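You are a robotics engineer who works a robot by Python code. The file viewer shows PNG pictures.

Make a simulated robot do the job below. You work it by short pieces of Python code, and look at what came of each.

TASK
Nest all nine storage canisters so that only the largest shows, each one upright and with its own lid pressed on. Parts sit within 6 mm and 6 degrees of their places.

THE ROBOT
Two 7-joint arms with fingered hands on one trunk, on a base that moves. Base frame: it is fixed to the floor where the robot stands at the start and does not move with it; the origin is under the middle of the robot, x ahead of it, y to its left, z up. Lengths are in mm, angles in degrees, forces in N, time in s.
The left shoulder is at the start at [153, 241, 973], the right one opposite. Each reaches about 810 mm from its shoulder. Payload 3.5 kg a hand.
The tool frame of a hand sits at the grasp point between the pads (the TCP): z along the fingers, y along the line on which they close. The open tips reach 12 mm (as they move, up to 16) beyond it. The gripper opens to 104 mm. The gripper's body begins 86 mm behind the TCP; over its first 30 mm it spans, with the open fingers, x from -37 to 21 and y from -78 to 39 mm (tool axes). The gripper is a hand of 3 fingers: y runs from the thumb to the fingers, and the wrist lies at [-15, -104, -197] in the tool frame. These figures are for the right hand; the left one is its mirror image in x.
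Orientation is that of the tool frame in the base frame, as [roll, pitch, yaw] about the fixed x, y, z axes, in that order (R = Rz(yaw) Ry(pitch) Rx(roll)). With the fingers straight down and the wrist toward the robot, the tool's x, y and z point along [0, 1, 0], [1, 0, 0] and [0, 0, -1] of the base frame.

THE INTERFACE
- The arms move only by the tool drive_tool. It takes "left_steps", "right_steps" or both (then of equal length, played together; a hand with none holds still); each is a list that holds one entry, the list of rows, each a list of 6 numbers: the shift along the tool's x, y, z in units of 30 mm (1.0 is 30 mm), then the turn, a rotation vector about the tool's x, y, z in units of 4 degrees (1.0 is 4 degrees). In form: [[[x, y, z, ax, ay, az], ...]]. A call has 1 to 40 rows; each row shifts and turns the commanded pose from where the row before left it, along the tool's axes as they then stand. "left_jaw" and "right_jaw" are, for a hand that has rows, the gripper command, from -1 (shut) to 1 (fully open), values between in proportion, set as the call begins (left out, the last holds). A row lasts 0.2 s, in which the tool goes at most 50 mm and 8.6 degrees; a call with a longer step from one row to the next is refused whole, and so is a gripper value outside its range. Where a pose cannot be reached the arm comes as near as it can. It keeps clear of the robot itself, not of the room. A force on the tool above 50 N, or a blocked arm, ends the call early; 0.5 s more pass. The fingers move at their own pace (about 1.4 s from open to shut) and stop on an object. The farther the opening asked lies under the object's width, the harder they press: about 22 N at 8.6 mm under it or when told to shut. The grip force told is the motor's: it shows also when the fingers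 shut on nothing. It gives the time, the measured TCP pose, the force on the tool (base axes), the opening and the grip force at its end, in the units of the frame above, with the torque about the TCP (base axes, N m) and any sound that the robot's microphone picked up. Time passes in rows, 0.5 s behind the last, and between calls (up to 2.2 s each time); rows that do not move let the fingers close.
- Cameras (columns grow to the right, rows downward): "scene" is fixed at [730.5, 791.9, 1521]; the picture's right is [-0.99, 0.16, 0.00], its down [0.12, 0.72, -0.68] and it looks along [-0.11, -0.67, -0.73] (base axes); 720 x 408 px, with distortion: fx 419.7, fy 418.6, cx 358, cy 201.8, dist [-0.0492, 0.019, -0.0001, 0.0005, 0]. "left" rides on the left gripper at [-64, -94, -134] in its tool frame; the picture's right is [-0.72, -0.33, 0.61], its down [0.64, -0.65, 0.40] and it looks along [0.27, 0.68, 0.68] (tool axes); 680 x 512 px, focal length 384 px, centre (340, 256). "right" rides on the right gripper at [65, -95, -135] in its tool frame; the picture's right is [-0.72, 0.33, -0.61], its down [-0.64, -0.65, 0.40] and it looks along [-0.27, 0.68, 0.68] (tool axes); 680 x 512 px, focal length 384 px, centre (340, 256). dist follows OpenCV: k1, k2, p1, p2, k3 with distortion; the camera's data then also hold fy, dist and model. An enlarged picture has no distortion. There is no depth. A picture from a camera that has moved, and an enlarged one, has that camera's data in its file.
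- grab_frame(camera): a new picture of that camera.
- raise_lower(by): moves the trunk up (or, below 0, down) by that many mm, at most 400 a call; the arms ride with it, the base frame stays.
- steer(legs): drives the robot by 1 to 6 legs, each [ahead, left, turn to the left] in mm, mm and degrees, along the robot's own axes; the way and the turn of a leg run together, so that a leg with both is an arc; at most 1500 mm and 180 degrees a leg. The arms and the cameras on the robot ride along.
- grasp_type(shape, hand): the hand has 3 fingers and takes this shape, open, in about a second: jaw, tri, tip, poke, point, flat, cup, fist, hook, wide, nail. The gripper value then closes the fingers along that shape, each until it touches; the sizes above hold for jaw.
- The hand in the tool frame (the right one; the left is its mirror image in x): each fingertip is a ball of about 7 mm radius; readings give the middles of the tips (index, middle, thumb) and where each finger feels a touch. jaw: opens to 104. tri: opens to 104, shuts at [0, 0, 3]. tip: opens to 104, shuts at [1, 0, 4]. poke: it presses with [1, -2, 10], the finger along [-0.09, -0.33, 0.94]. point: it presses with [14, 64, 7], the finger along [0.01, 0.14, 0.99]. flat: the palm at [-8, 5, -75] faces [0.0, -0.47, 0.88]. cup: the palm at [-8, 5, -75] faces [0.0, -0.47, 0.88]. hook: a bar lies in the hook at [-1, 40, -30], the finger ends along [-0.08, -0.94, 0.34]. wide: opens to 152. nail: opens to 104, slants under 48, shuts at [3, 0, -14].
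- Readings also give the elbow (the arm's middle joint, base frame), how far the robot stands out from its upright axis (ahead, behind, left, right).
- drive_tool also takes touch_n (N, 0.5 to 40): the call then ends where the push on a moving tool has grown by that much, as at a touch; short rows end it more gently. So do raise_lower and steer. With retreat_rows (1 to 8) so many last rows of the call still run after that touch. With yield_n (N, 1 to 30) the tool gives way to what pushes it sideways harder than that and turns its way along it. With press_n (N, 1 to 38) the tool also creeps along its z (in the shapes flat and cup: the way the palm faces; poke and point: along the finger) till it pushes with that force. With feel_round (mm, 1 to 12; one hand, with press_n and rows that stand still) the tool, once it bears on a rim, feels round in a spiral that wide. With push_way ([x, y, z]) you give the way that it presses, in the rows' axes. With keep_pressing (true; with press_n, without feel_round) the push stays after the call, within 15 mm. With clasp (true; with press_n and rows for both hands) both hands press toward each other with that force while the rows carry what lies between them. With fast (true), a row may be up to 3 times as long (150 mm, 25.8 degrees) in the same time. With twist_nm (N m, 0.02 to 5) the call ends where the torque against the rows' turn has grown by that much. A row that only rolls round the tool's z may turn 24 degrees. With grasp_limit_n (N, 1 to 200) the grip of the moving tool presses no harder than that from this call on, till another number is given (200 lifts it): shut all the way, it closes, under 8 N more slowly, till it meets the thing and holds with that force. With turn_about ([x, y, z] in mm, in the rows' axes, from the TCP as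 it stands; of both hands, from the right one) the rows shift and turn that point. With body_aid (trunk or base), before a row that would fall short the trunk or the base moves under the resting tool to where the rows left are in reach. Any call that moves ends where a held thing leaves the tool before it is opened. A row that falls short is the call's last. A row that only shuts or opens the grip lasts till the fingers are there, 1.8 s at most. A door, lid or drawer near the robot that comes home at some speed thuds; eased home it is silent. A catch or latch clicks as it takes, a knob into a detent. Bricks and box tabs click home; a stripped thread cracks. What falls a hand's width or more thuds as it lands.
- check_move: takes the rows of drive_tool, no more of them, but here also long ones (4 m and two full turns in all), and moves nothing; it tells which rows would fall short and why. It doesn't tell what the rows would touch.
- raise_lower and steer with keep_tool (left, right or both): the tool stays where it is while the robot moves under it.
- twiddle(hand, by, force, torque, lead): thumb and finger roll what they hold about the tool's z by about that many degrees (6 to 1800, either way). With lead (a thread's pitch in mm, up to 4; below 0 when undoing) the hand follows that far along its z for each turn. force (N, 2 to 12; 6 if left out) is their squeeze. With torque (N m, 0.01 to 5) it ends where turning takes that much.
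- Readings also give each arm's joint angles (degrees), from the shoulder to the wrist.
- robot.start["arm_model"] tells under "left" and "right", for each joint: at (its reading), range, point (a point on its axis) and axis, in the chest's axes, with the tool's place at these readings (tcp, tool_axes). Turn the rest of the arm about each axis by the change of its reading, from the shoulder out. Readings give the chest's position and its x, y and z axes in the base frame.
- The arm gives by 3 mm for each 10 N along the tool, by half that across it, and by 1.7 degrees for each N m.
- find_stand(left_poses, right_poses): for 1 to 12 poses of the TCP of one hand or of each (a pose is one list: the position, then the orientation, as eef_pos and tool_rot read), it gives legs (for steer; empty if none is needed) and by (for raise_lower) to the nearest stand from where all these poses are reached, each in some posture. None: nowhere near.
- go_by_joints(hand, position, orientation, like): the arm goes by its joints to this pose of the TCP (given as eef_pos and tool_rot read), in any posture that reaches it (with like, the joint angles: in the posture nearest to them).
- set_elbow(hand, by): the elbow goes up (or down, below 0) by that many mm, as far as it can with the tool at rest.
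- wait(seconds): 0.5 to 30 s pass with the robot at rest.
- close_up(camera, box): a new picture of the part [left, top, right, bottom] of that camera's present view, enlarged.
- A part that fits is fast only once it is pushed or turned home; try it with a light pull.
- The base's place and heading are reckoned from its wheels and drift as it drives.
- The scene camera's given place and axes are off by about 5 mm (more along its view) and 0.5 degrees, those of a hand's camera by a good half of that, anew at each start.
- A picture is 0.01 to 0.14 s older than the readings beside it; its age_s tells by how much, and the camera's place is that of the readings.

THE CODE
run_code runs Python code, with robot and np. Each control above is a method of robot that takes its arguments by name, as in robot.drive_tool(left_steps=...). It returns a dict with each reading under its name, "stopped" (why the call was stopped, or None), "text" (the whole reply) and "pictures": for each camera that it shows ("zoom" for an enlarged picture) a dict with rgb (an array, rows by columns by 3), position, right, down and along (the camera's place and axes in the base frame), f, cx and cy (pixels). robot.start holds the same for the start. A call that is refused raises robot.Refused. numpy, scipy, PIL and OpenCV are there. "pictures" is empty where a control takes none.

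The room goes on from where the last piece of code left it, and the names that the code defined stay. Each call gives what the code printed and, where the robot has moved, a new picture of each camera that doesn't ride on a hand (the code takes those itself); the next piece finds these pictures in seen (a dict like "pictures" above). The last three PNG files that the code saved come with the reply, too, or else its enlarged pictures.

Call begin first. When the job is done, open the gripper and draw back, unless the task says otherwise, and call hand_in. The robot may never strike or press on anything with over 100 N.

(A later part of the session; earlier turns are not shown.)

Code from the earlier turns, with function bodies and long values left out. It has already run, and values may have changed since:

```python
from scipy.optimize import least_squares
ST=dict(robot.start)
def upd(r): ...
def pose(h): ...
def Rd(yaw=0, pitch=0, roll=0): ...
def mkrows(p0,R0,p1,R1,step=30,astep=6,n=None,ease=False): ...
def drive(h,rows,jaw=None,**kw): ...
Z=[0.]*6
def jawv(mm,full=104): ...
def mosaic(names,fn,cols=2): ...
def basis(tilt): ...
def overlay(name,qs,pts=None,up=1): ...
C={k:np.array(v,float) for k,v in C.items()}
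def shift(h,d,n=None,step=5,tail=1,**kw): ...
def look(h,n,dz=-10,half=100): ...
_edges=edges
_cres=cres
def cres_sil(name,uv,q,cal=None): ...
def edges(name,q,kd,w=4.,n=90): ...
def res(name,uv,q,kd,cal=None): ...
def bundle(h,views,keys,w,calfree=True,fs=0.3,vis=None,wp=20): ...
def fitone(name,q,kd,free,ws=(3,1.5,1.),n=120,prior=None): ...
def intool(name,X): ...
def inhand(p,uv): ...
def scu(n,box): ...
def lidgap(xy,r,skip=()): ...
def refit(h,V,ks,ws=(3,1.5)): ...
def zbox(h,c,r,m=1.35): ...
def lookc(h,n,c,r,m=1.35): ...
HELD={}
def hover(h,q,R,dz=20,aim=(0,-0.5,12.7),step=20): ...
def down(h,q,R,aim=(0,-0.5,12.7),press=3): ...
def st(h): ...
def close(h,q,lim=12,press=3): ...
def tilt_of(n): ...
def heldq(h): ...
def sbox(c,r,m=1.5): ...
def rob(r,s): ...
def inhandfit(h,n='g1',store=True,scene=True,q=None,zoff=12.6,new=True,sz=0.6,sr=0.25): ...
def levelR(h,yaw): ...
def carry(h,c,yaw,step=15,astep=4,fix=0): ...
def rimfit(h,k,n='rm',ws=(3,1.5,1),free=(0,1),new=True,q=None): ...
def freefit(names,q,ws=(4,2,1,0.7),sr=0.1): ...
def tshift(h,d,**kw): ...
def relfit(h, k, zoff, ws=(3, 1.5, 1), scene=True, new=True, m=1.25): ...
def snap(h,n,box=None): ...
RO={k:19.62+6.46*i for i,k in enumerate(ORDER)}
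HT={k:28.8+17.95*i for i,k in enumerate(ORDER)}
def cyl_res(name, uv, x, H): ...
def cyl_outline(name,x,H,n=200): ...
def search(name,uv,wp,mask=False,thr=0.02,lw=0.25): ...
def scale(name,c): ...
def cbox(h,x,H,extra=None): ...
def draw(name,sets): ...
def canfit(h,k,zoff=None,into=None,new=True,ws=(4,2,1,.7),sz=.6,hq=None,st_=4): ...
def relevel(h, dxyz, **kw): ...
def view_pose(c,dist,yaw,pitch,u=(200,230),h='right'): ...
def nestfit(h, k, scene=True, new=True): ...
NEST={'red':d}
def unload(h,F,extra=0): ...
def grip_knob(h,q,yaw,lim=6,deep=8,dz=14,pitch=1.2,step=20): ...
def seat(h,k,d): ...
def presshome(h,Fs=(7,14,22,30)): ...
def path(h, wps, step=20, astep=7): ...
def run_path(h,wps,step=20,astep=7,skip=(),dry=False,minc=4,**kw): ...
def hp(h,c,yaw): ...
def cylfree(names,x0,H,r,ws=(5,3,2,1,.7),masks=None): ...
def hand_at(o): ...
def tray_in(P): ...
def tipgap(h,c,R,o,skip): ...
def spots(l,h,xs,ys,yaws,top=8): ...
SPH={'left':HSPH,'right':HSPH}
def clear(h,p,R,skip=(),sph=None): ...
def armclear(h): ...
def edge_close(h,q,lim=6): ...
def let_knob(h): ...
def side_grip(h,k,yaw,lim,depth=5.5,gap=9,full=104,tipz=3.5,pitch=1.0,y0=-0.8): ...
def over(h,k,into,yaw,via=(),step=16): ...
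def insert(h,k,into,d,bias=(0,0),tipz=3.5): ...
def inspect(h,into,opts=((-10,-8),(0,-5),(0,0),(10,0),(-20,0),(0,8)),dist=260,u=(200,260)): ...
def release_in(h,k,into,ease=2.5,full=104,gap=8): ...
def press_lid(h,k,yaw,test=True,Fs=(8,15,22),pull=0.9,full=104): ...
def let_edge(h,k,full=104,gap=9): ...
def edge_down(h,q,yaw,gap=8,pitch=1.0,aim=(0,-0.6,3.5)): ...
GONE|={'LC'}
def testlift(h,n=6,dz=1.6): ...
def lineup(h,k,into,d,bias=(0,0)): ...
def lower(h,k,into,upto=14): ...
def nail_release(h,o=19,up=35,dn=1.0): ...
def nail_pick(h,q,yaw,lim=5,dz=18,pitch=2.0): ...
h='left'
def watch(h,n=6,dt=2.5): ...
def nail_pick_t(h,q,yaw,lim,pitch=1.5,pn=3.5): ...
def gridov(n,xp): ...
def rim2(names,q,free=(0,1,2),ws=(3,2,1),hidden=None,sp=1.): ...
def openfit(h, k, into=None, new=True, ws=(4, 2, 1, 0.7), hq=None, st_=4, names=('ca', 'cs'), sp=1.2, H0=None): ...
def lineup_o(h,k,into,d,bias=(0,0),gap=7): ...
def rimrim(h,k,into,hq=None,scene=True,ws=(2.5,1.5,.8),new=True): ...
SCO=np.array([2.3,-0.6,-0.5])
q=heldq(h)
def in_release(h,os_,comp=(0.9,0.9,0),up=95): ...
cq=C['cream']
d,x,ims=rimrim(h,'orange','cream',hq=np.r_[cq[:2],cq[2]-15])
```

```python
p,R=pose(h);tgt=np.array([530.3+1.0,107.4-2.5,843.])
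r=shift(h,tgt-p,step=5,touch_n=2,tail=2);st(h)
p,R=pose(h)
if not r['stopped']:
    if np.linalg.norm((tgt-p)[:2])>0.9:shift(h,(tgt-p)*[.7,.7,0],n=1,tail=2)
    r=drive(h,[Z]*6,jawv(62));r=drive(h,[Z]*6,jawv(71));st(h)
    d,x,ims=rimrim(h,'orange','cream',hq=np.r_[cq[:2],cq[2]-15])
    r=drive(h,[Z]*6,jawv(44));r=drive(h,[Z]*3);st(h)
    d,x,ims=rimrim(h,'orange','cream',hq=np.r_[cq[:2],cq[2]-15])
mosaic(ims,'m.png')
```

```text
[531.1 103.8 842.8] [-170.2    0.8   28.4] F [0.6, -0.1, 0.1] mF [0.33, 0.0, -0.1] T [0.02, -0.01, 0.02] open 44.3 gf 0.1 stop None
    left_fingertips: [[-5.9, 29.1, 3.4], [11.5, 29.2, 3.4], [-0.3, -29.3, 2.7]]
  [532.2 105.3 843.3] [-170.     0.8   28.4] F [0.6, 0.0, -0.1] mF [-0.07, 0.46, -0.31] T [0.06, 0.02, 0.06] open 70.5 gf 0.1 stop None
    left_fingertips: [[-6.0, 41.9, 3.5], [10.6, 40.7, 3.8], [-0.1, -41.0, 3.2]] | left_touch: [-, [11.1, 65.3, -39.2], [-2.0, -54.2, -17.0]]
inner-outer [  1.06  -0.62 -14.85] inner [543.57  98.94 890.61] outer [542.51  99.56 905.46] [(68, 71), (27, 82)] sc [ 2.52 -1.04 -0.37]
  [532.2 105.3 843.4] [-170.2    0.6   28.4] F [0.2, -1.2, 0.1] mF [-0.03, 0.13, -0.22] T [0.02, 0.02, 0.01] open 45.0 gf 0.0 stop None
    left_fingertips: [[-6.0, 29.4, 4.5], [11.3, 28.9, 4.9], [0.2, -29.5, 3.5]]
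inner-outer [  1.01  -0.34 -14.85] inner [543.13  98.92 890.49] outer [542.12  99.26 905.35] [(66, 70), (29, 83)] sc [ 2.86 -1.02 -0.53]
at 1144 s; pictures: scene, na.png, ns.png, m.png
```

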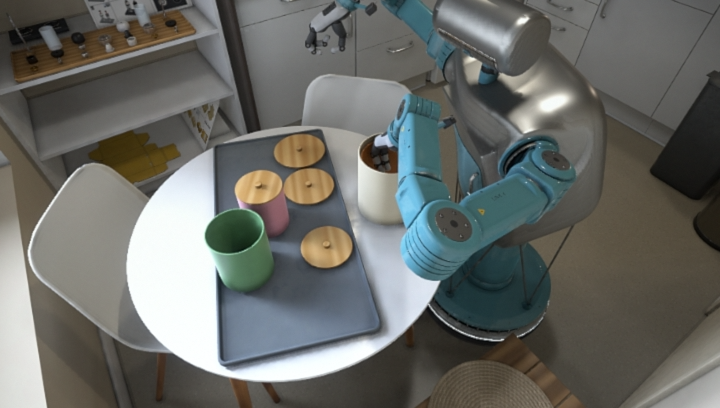

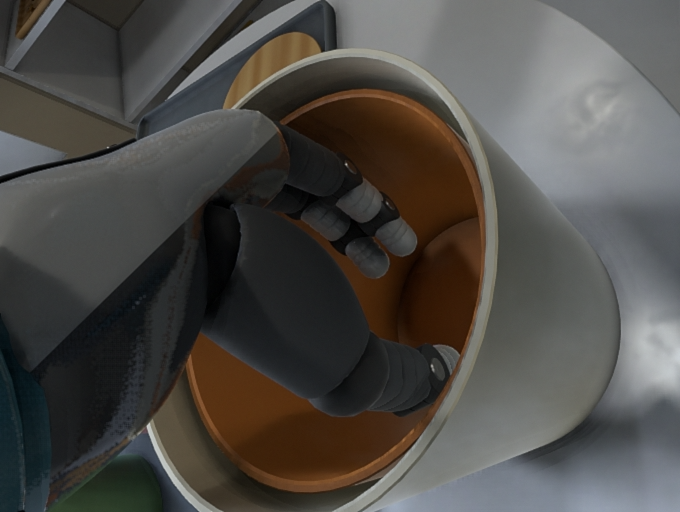

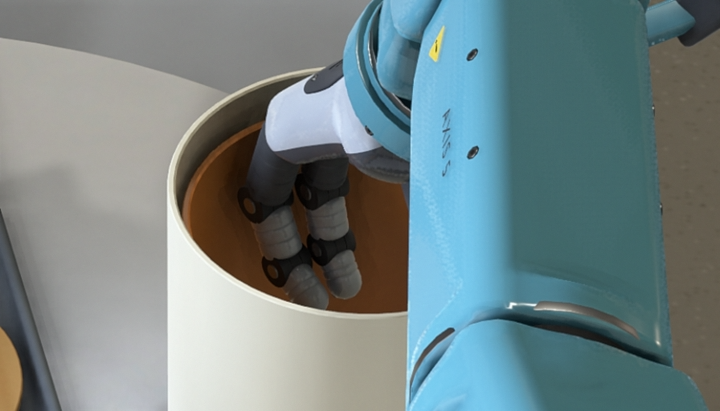

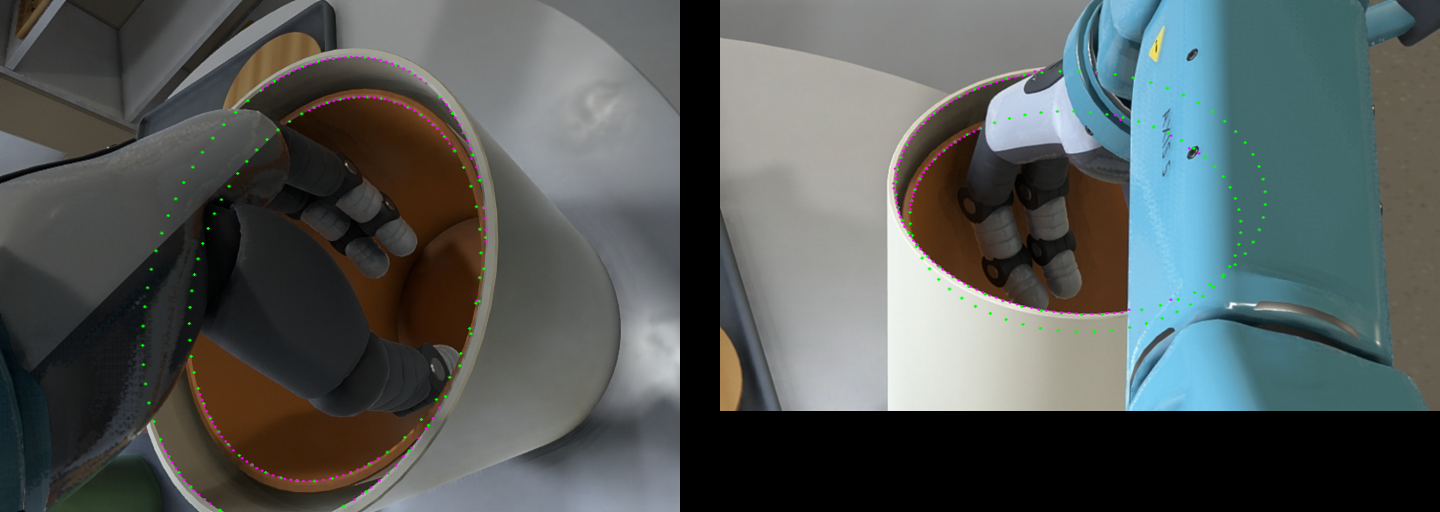

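```python
NEST['orange']=d.copy();C['cream'][:3]=[542.4,99.3,905.5]
C['orange']=np.array([542.4+1.0,99.3-0.4,890.6,RO['orange']-2.9])
r=shift(h,[0,0,100],step=5,touch_n=2,tail=0);st(h)
g=C['green'];p,R=pose(h)
drive(h,[Z]*4,jawv(22));SPH[h]=hand_at(30)
def in_tcp(k,yaw,z,cy=13,cx=5.5):
    u=np.array([np.cos(np.radians(yaw)),np.sin(np.radians(yaw))]);v=np.array([-u[1],u[0]]);return np.r_[C[k][:2]-cy*u-cx*v,z]
run_path(h,[(p+[0,0,50],R),((690,220,990),Rd(-30,-9.5)),(in_tcp('green',-5,960),Rd(-5,-9.5)),(in_tcp('green',-5,905),Rd(-5,-9.5))],step=25,astep=6,skip=['green','cream']);drive(h,[Z]*3);st(h)
lookc(h,'ra',g,60,1.3);scu('rs',sbox(g,70))
a,ims2=rim2(['ra','rs'],g);mosaic(ims2,'m.png')
```

```text
[530.7 105.4 941. ] [-170.2    0.8   28.3] F [0.0, -0.2, -0.7] mF [-0.03, 0.13, -0.22] T [-0.01, -0.02, -0.03] open 45.0 gf 0.1 stop None
    left_fingertips: [[-6.0, 29.4, 4.5], [11.3, 28.9, 4.9], [0.2, -29.5, 3.5]]
  [877.4 238.3 907.8] [-170.4   -0.2   84.7] F [0.2, 0.2, -0.3] mF [-0.16, -0.04, 0.12] T [-0.02, 0.02, 0.02] open 22.1 gf 0.1 stop None
    left_fingertips: [[-6.4, 18.0, 3.8], [10.9, 17.4, 4.6], [0.4, -18.7, 2.7]]
rim [888.2  242.57 877.53  55.5 ] sc [-0.17  0.36 -0.2 ] [(86, 0.082), (139, 0.13)]
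at 1157 s; pictures: scene, ra.png, rs.png, m.png
```

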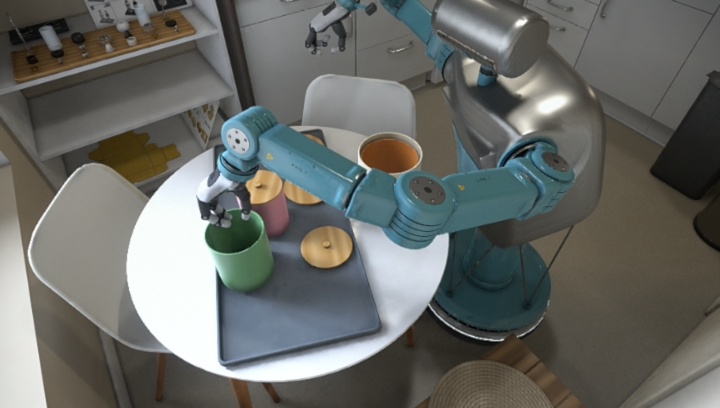

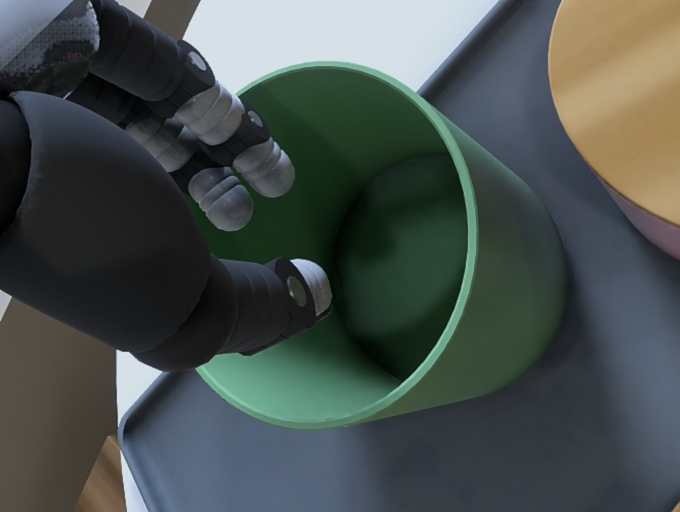

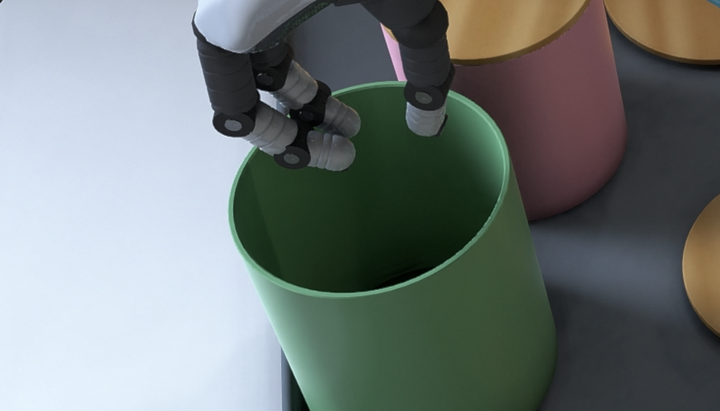

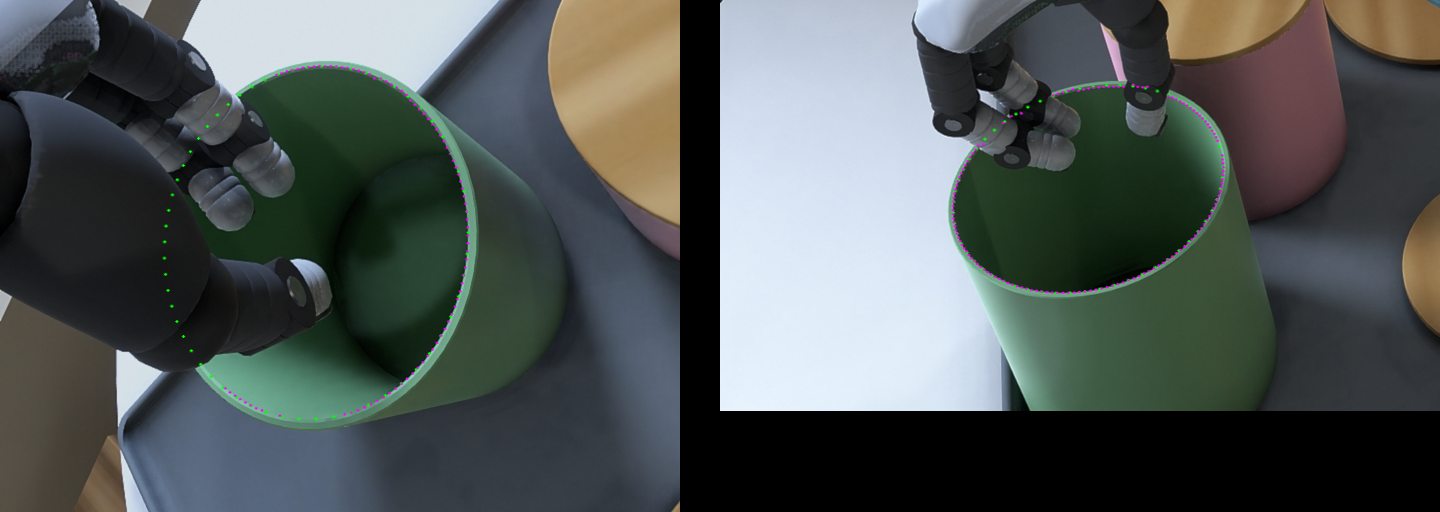

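```python
C['green'][:3]=[888.6,242.8,876]
p,R=pose(h);t=in_tcp('green',-5,833,cy=14.5)
r=shift(h,np.r_[(t-p)[:2],-15],step=5,tail=0);p,R=pose(h)
r=shift(h,(t-p)*[.5,.5,1],step=5,touch_n=2,tail=1);st(h)
if not r['stopped']:
    both=0
    for o_ in (32,38,44,50,56,62):
        r=drive(h,[Z]*5,jawv(o_));print(o_);st(h)
        T=ST.get(h+'_touch')
        if 'left_touch' in r['text'] and T[2] is not None and (T[0] is not None or T[1] is not None):both+=1
        if both>=2:break
lookc(h,'t1',C['green'],60,1.3);scu('s1',sbox(C['green'],70))
```

```text
[872.  236.7 831.7] [-170.4   -0.2   84.7] F [0.2, 0.3, 0.2] mF [-0.16, -0.04, 0.12] T [-0.01, -0.01, 0.02] open 22.1 gf 0.0 stop None
    left_fingertips: [[-6.4, 18.0, 3.8], [10.9, 17.4, 4.6], [0.4, -18.7, 2.7]]
32
  [872.  236.7 832. ] [-170.4   -0.2   84.7] F [0.2, -0.3, -0.3] mF [0.22, 0.07, 0.06] T [0.0, -0.01, 0.01] open 31.4 gf 0.0 stop None
    left_fingertips: [[-6.0, 22.8, 4.5], [12.0, 22.8, 3.9], [0.0, -22.7, 2.9]] | left_touch: [-, -, [-3.7, -44.3, -34.9]]
38
  [871.9 236.6 832. ] [-170.4   -0.2   84.7] F [0.1, -0.7, -0.1] mF [0.27, 0.18, -0.08] T [0.0, 0.03, 0.0] open 37.8 gf 0.1 stop None
    left_fingertips: [[-5.2, 25.4, 4.4], [11.5, 26.8, 4.2], [-0.6, -27.2, 3.0]]
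44
  [872.  236.7 832. ] [-170.4   -0.2   84.7] F [-0.9, 0.4, 0.0] mF [-0.11, -0.04, 0.03] T [0.0, 0.01, 0.01] open 43.9 gf 0.0 stop None
    left_fingertips: [[-5.9, 28.7, 3.9], [10.5, 28.8, 4.4], [-0.6, -30.1, 3.5]] | left_touch: [-, -, [-1.0, -47.6, -17.5]]
50
  [871.8 236.7 831.8] [-170.3   -0.1   84.8] F [-0.9, 0.6, -0.3] mF [0.17, -0.05, -0.17] T [0.02, 0.05, -0.03] open 45.7 gf 0.1 stop None
    left_fingertips: [[-6.0, 31.3, 4.6], [10.8, 30.4, 3.8], [0.3, -31.1, 2.9]] | left_touch: [-, [11.0, 61.5, -36.3], [-1.8, -46.4, -17.8]]
56
  [871.9 236.7 832. ] [-170.4   -0.1   84.8] F [0.5, -0.1, -0.3] mF [-0.06, 0.19, -0.09] T [0.0, 0.03, 0.01] open 45.5 gf 0.1 stop None
    left_fingertips: [[-6.0, 31.3, 4.6], [10.5, 32.2, 4.4], [0.1, -28.4, 3.3]] | left_touch: [-, [10.8, 62.9, -37.5], [-3.5, -45.8, -15.7]]
at 1170 s; pictures: scene, t1.png, s1.png
```

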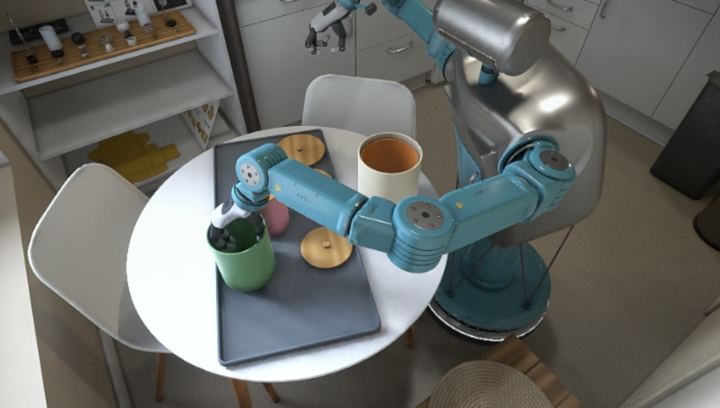

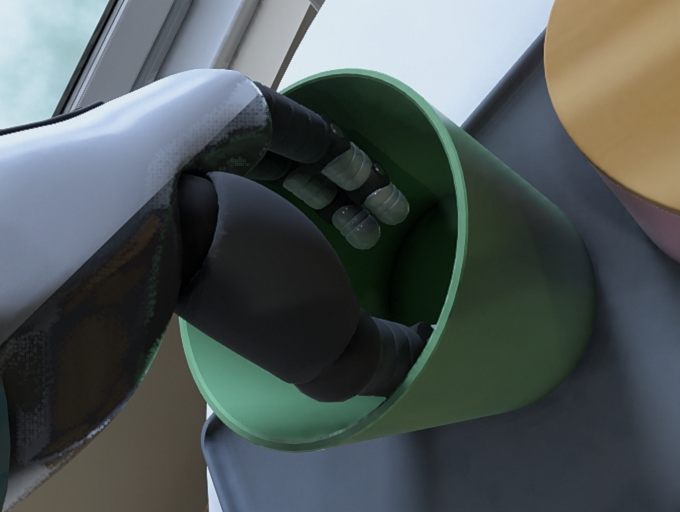

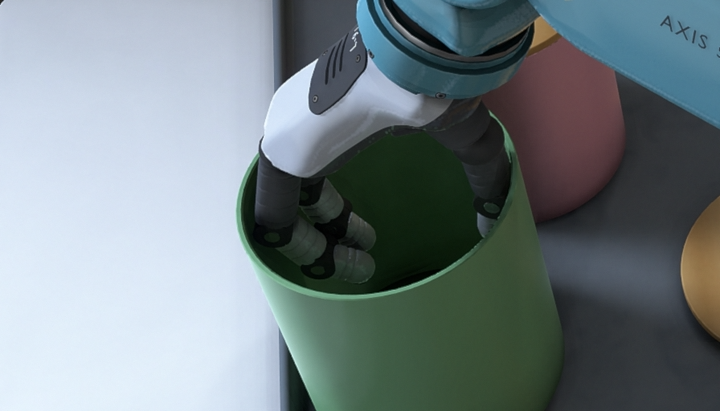

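```python
r=drive(h,[Z]*5,jawv(59.5));st(h)
for i in range(5):
    r=shift(h,[-1.2,0.5,1.8],n=1,tail=2);print(ST[h+'_eef_pos'],ST.get(h+'_mean force'),ST[h+'_ft_torque'],ST[h+'_opening'],ST[h+'_touch'],r['stopped'],'heard' in r['text'])
p,R=pose(h);hq=np.r_[p+[15,3.5,44],RO['green'],0,0]
d,ims=openfit(h,'green',hq=hq,ws=(5,3,1.5,.8))
relevel(h,[-30,15,0],step=5,tail=2)
d,ims=openfit(h,'green')
for i in range(3):
    r=upd(robot.wait(seconds=4))
    print(ST['t'],ST[h+'_eef_pos'],ST.get(h+'_mean force'),ST[h+'_opening'],ST[h+'_touch'],'heard' in r['text'],r['stopped'])
    d,ims=openfit(h,'green')
mosaic(ims,'m.png')
```

```text
[871.9 236.8 831.8] [-170.4   -0.1   84.8] F [0.0, 0.5, -0.1] mF [-0.03, 0.01, 0.15] T [-0.04, -0.05, 0.02] open 47.5 gf 1.4 stop None
    left_fingertips: [[-6.3, 32.7, 2.7], [10.0, 31.9, 2.8], [0.1, -28.4, 3.3]] | left_touch: [-, [9.7, 63.5, -36.8], [-3.4, -44.6, -15.7]]
[870.9, 237.4, 832.7] [-0.02, -0.03, -0.89] [0.0, 0.07, 0.02] 49.4 [None, [9.8, 62.8, -37.0], [-1.8, -46.2, -16.5]] None False
[869.7, 239.7, 835.3] [0.09, -0.11, -1.46] [-0.04, 0.05, 0.02] 49.4 [None, [10.2, 63.0, -37.0], [-2.0, -45.5, -16.6]] None False
[869.0, 239.2, 836.0] [-0.27, -0.13, -1.48] [0.01, 0.01, -0.01] 49.4 [None, [9.9, 63.1, -36.8], [-2.1, -45.7, -16.7]] None False
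[866.7, 239.6, 838.4] [0.25, 0.41, -1.56] [0.01, 0.02, 0.03] 49.4 [None, [10.2, 62.8, -36.7], [-2.5, -46.6, -16.6]] None False
[867.8, 240.5, 839.9] [-0.25, 0.16, -1.36] [0.0, 0.04, -0.02] 49.4 [None, [9.4, 62.8, -37.4], [-1.9, -45.6, -16.6]] None False
open [879.94 246.63 883.5   -1.01   0.38] H -1.6 off [  6.95   4.41 -44.68] bot [879.03 244.22 747.03] [(147, 61, 0, 0.08), (160, 119, 0, 0.17)] sc [-0.84 -0.93  0.62]
open [849.25 261.65 883.99  -0.94   0.07] H -1.1 off [  6.93   4.31 -45.  ] bot [849.08 259.41 747.5 ] [(149, 74, 0, 0.07), (165, 112, 0, 0.04)] sc [-0.43 -0.96  1.01]
1181.0 [836.9, 256.3, 839.6] [-0.02, 0.0, -1.57] 49.4 [None, [9.8, 63.2, -36.9], [-2.4, -46.2, -17.0]] False None
open [849.31 261.5  883.81  -1.08   0.11] H -1.1 off [  7.01   4.33 -44.89] bot [849.04 258.93 747.33] [(150, 69, 0, 0.08), (165, 110, 0, 0.05)] sc [-0.46 -1.08  1.07]
1185.0 [836.9, 256.3, 839.6] [0.05, -0.07, -1.62] 49.4 [None, [9.1, 63.5, -36.9], [-1.5, -47.0, -17.1]] False None
open [849.28 261.45 883.91  -1.06   0.1 ] H -1.1 off [  6.95   4.29 -44.99] bot [849.04 258.91 747.44] [(150, 77, 0, 0.07), (165, 110, 0, 0.1)] sc [-0.45 -1.05  1.01]
1189.0 [836.9, 256.3, 839.6] [-0.07, -0.14, -1.52] 49.4 [None, [9.8, 62.2, -36.7], [-2.3, -45.4, -17.1]] False None
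open [849.3  261.44 883.9   -1.06   0.1 ] H -1.1 off [  6.95   4.32 -44.98] bot [849.07 258.92 747.42] [(150, 80, 0, 0.07), (166, 110, 0, 0.1)] sc [-0.45 -1.02  1.02]
at 1189 s; pictures: scene, ca.png, cs.png, m.png
```

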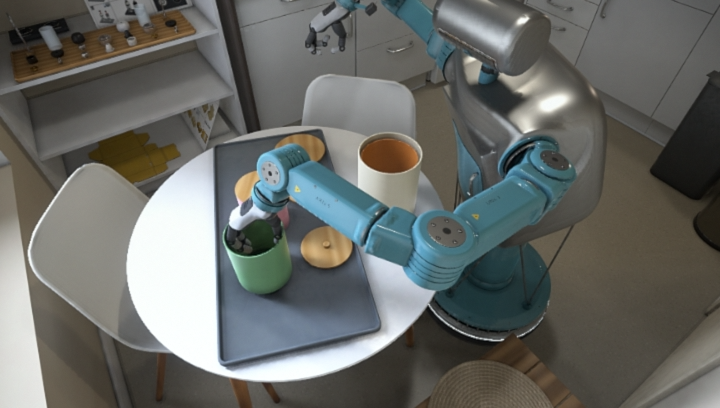

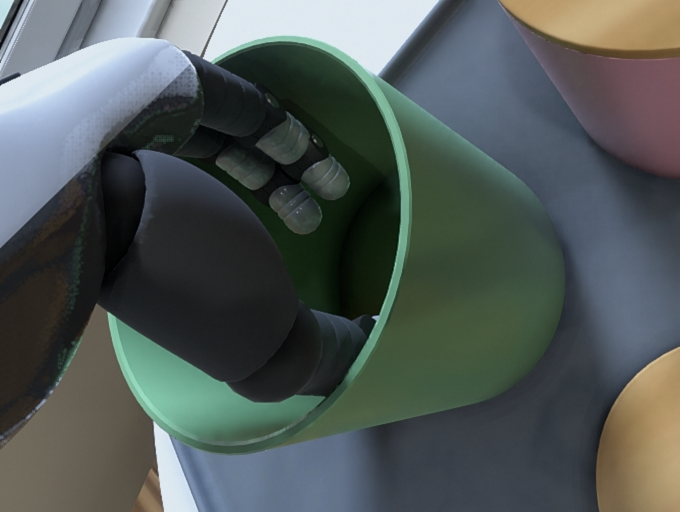

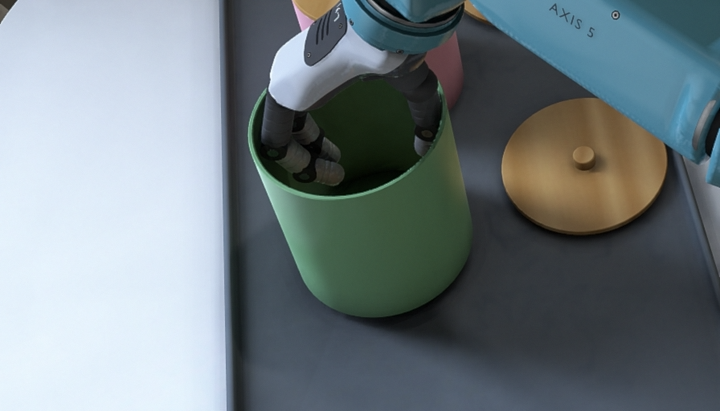

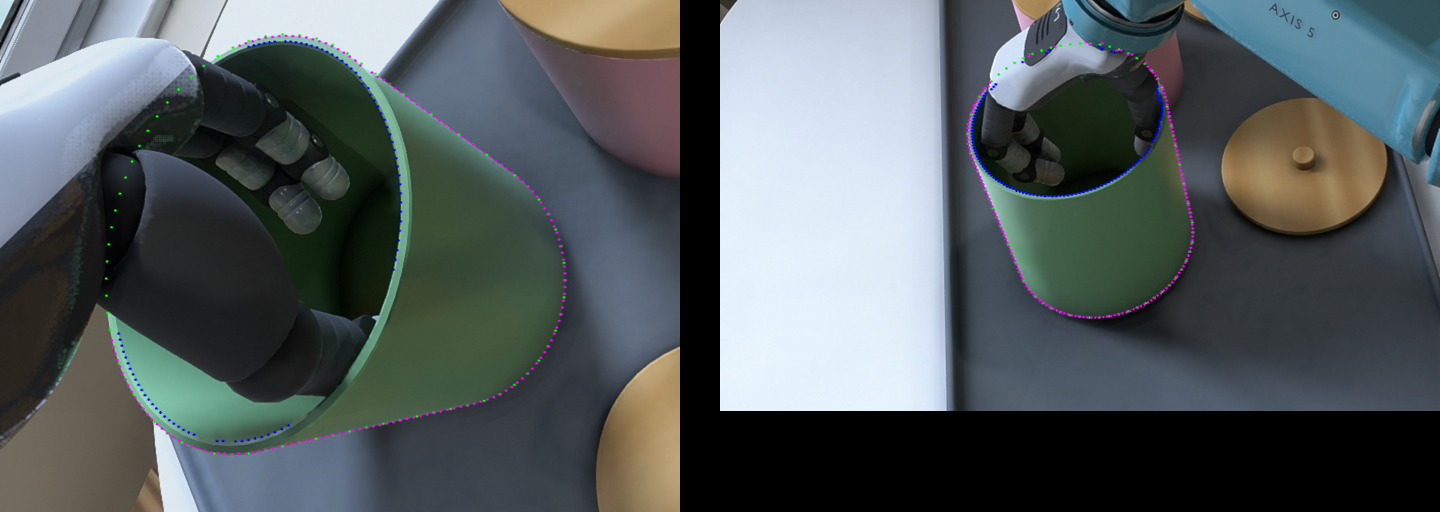

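```python
GONE.add('green');q=heldq(h);c=C['cream'];zt=c[2]+16+HT['green']
W=[hp(h,[q[0]-10,q[1]+5,950],-5),hp(h,[q[0]-35,q[1],zt],-8),hp(h,[690,215,zt+3],-32),hp(h,[c[0]+1,c[1]-.4,zt],-62)]
print(run_path(h,W+[hp(h,[c[0],c[1],c[2]-32],-62)],step=30,astep=8,dry=True,skip=['cream']))
run_path(h,W,step=16,astep=3.5);drive(h,[Z]*3);st(h)
d,ims=openfit(h,'green',into='cream',sp=2.);mosaic(ims,'m.png')
```

```text
rows 26 {} every row is in reach
True
  [ 533.4  106.5 1012.1] [-170.9   -2.1   28. ] F [0.5, 0.3, -2.5] mF [0.08, -0.29, -1.8] T [0.05, 0.01, -0.01] open 49.4 gf 0.3 stop None
    left_fingertips: [[-6.0, 35.8, 3.8], [10.0, 31.9, 2.8], [0.2, -29.1, 3.8]] | left_touch: [-, [9.8, 63.2, -37.6], [-2.8, -46.6, -16.3]]
open [ 544.49   99.64 1056.39   -1.42    1.58] H 0.2 off [  7.57   4.45 -44.27] bot [540.73  96.27 919.98] [(150, 93, 68, 0.07), (118, 76, 100, 0.09)] sc [ 2.78 -1.68 -0.85]
  bottom-rim [-1.73 -3.61 13.8 ] top-rim [ 2.03 -0.23] rim vs map [0.06 0.57 0.69]
at 1197 s; pictures: scene, ca.png, cs.png, m.png
```

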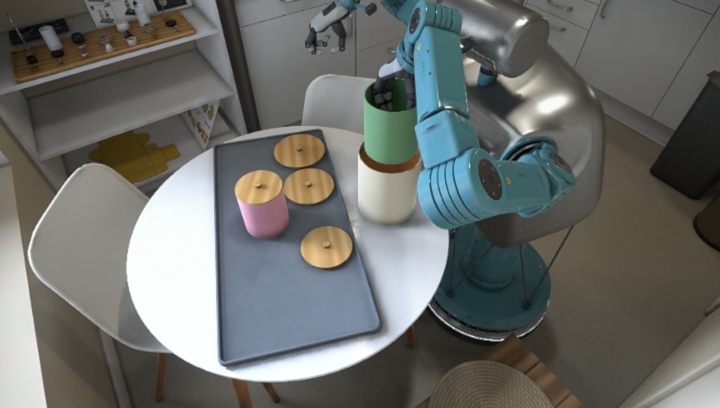

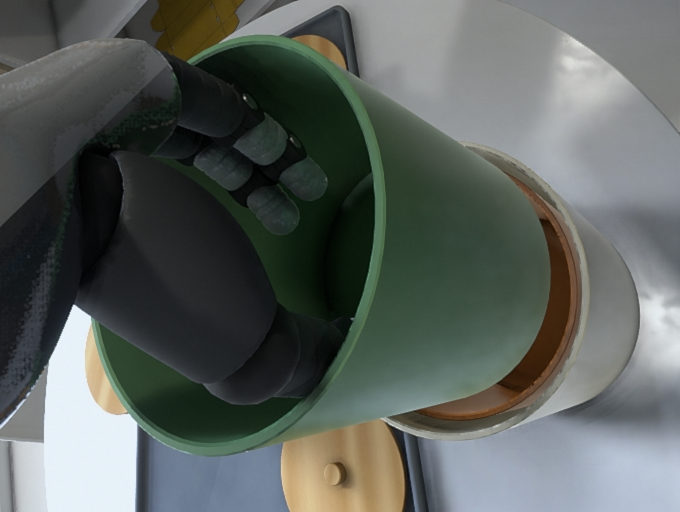

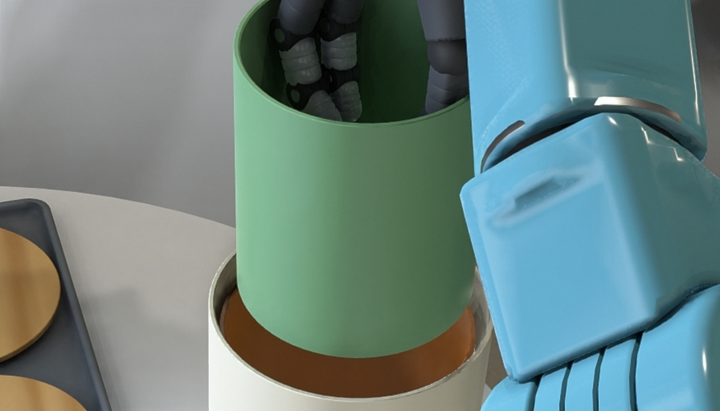

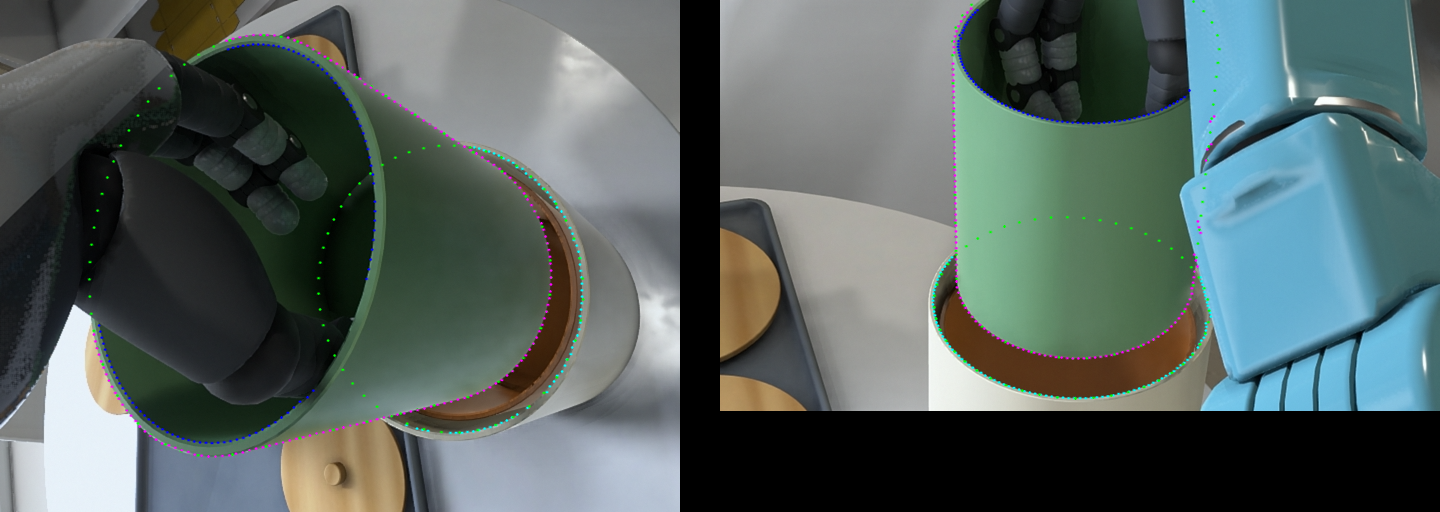

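```python
bias=np.array([1.0,-0.4])
shift(h,[bias[0]-d[0],bias[1]-d[1],-(d[2]-5)],step=3,tail=3)
d,ims=openfit(h,'green',into='cream',ws=(2.5,1.5,.8),sp=2.)
q=heldq(h);a=basis(q[4:6])[:,2];top=d[:2]+a[:2]*HT['green']
relevel(h,[(bias[0]-top[0])*.5,(bias[1]-top[1])*.5,0],tail=4);st(h)
d,ims=openfit(h,'green',into='cream',ws=(2.5,1.5,.8),sp=2.);mosaic(ims,'m.png')
```

```text
open [ 547.09  101.52 1047.32   -1.27    1.52] H -0.8 off [  7.49   4.45 -44.25] bot [543.46  98.49 910.9 ] [(152, 94, 67, 0.09), (120, 78, 90, 0.08)] sc [ 3.38 -1.69 -0.39]
  bottom-rim [ 1.95 -1.31  5.28] top-rim [5.57 1.72] rim vs map [-0.88  0.5   0.12]
  [ 534.8  108.5 1005.7] [-170.2   -4.2   28. ] F [0.0, 0.0, -1.3] mF [0.2, -0.08, -1.8] T [0.01, 0.05, 0.0] open 49.4 gf 0.1 stop None
    left_fingertips: [[-6.0, 35.8, 3.8], [10.0, 31.9, 2.8], [0.2, -29.1, 3.8]] | left_touch: [-, [9.8, 62.4, -37.9], [-1.9, -46.0, -17.8]]
open [ 545.49  100.25 1049.13   -0.06    0.31] H -0.6 off [  7.64   4.43 -44.24] bot [544.76 100.11 912.63] [(149, 92, 69, 0.08), (121, 81, 61, 0.16)] sc [ 3.05 -0.74 -1.56]
  bottom-rim [2.68 0.49 6.7 ] top-rim [3.41 0.63] rim vs map [-0.32  0.32  0.43]
at 1200 s; pictures: scene, ca.png, cs.png, m.png
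```

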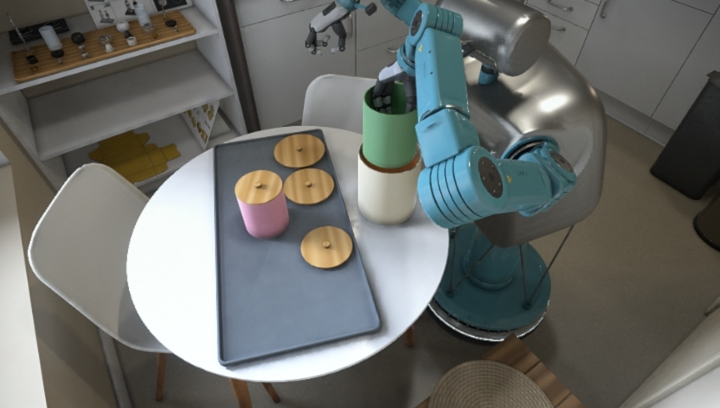

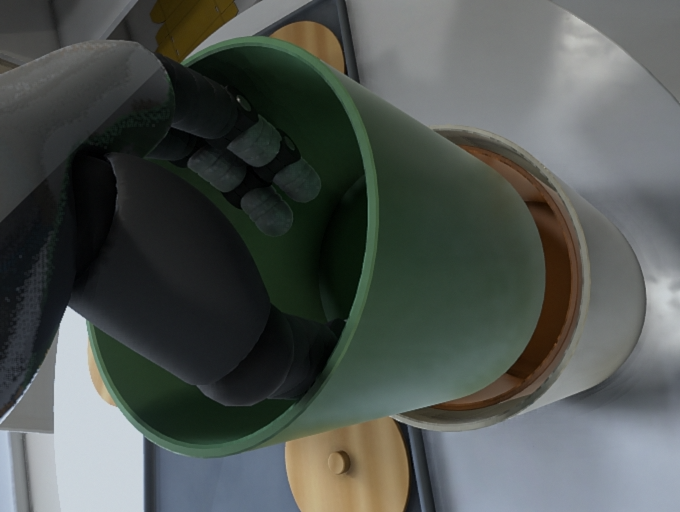

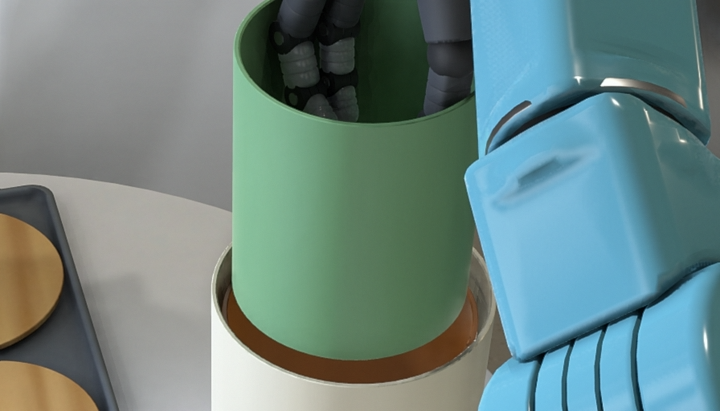

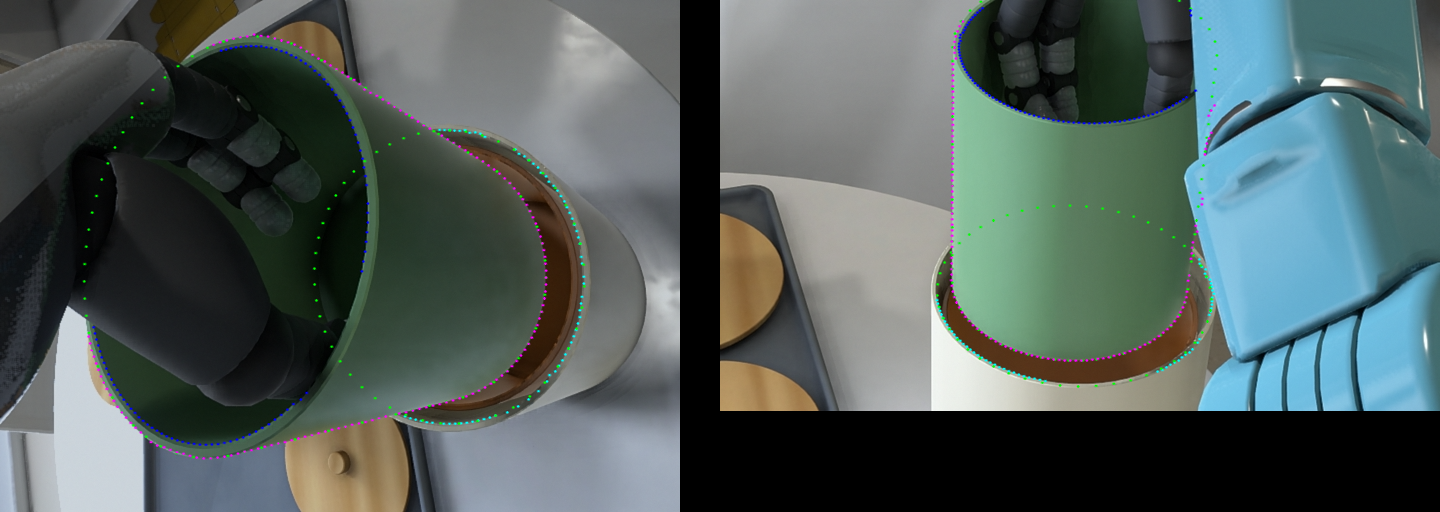

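```python
p,R=pose(h);p0=p+[bias[0]-d[0],bias[1]-d[1],0];q=heldq(h);DZ=q[2]-(C['orange'][2]-3)
shift(h,p0-p+[0,0,-6],n=2,tail=2)
for dz in (36,80,120,DZ):
    p,R=pose(h);e=p0+[0,0,-dz]-p;e[:2]*=.6
    r=shift(h,e,step=3.5 if dz<40 else 4.5,touch_n=1.8,tail=0);print(ST[h+'_eef_pos'],ST[h+'_tool_rot'],ST[h+'_contact_force'],r['stopped'],'heard' in r['text'])
    if r['stopped']:break
drive(h,[Z]*3);st(h)
d,x,ims=rimrim(h,'green','cream');mosaic(ims,'m.png')
```

```text
[533.0, 108.8, 970.3] [-170.2, -4.2, 28.0] [0.5, -0.4, -1.8] None False
[533.9, 107.4, 926.5] [-170.2, -4.2, 28.0] [-0.7, -0.3, -2.4] None False
[533.1, 107.0, 885.1] [-170.2, -4.2, 28.0] [0.3, -0.2, -1.7] None False
[533.8, 106.6, 844.6] [-170.2, -4.2, 28.0] [-0.2, 0.9, -1.7] None False
  [533.8 106.7 844.7] [-170.2   -4.2   28. ] F [0.3, 0.0, -1.6] mF [-0.12, -0.03, -1.69] T [0.0, 0.01, -0.02] open 49.4 gf 0.6 stop None
    left_fingertips: [[-6.0, 35.8, 3.8], [10.0, 31.9, 2.8], [0.2, -29.1, 3.8]] | left_touch: [-, [9.4, 62.5, -36.7], [-1.4, -45.6, -18.5]]
inner-outer [  1.36  -1.04 -16.85] inner [544.22  98.25 887.28] outer [542.86  99.29 904.13] [(90, 81), (43, 92)] sc [ 2.13 -1.46  0.22]
at 1211 s; pictures: scene, na.png, ns.png, m.png
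```

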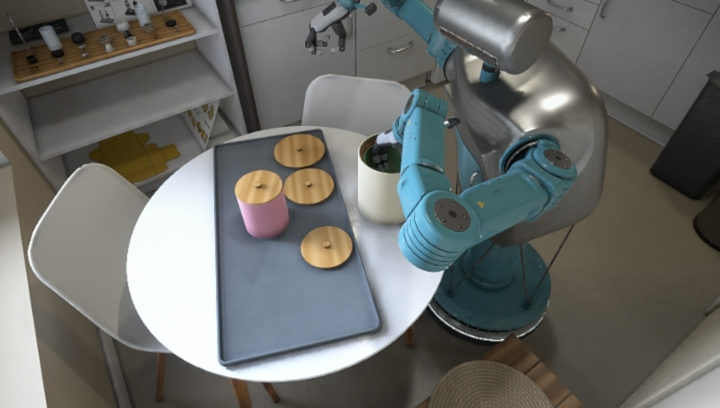

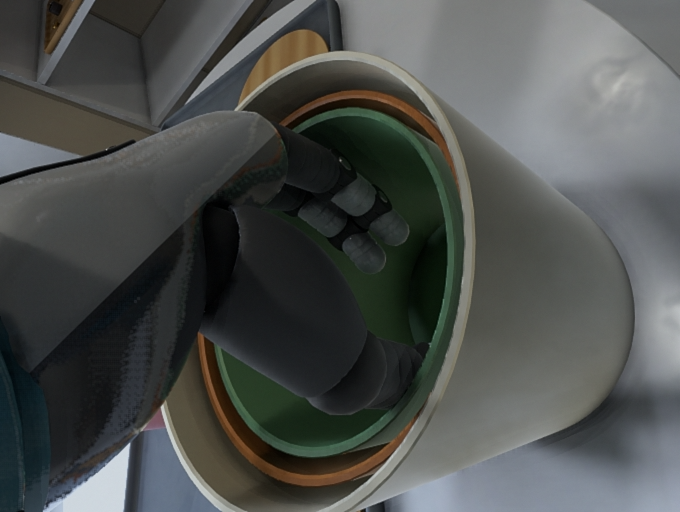

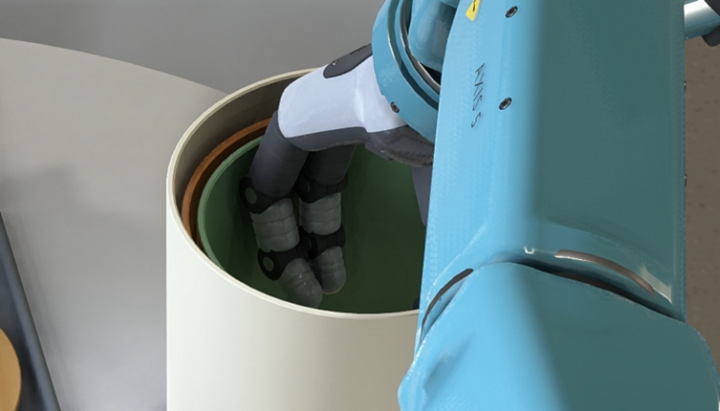

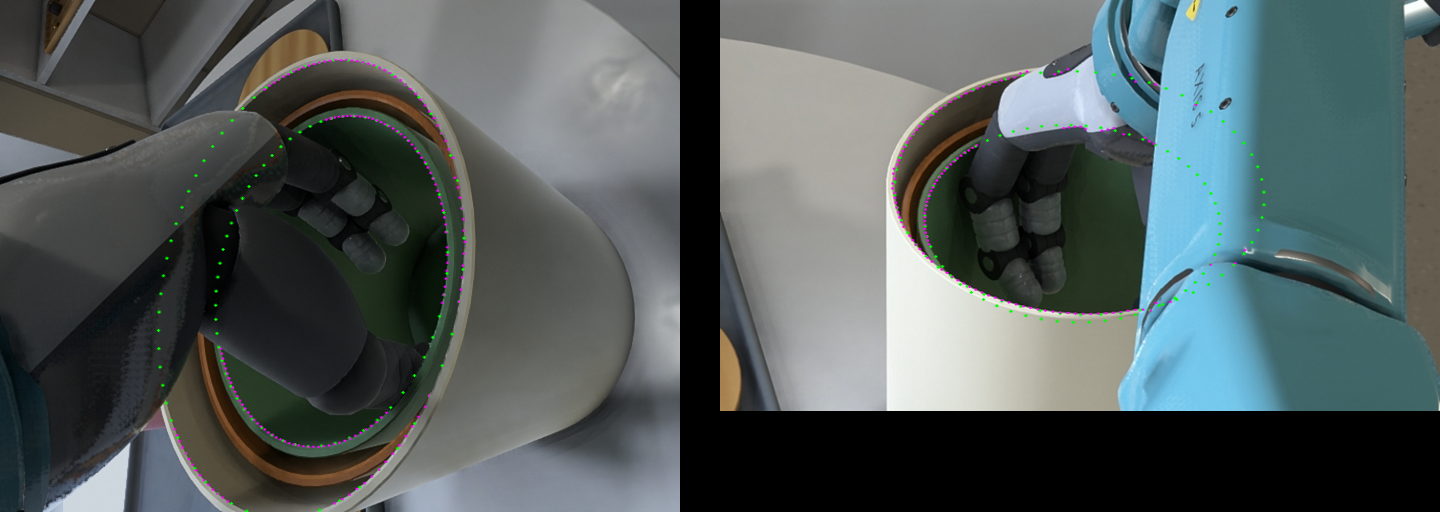

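```python
r=shift(h,[0,0,-8],step=3,touch_n=1.5,tail=0)
if not r['stopped']:r=shift(h,[0,0,-10],step=1.2,touch_n=1.5,tail=0)
st(h);drive(h,[Z]*3);st(h)
d,x,ims=rimrim(h,'green','cream')
if d[2]<-28:
    for o_ in (50,40,22,22):
        r=drive(h,[Z]*5,jawv(o_));print(o_,ST[h+'_opening'],'left_touch' in r['text'] and ST[h+'_touch'],r['stopped'])
    HELD.pop(h,None)
    d,x,ims=rimrim(h,'green','cream',hq=x[:3])
mosaic(ims,'m.png')
```

```text
[534.  106.2 832.5] [-170.2   -4.2   28. ] F [0.1, 0.0, -1.7] mF [-0.12, -0.03, -1.69] T [-0.01, 0.03, 0.01] open 49.4 gf 0.4 stop stopped in row 6 (left hand): the force on the tool changed by as much as was asked; the commanded pose now lies on the row's line, as far along as the tool got
    left_fingertips: [[-6.0, 35.8, 3.8], [10.0, 31.9, 2.8], [1.4, -28.9, 2.6]] | left_touch: [-, [9.5, 63.5, -36.4], [-1.3, -45.7, -18.1]] | stopped in row 6 (left hand): the force on the tool changed by as much as was asked; the commanded pose now lies on the row's line, as far along as the tool got
  [534.  106.3 832.1] [-170.2   -4.2   28. ] F [0.1, -0.5, -1.2] mF [0.09, -0.18, -1.16] T [0.06, 0.01, -0.01] open 49.4 gf 0.1 stop None
    left_fingertips: [[-6.0, 35.8, 3.8], [10.0, 31.9, 2.8], [1.4, -28.9, 2.6]] | left_touch: [-, [9.9, 63.1, -37.7], [-2.1, -45.7, -17.4]]
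inner-outer [  1.43  -0.35 -29.72] inner [544.1   98.44 875.2 ] outer [542.67  98.79 904.93] [(57, 74), (30, 92)] sc [ 2.36 -1.06 -0.6 ]
50 47.2 [None, [11.2, 61.7, -36.1], [-2.0, -47.0, -16.4]] None
40 39.9 False None
22 22.8 False None
22 22.8 False None
inner-outer [  0.86   0.73 -29.73] inner [543.42  99.6  875.27] outer [542.55  98.87 905.01] [(56, 73), (36, 94)] sc [ 2.48 -0.98 -0.62]
at 1220 s; pictures: scene, na.png, ns.png, m.png
```

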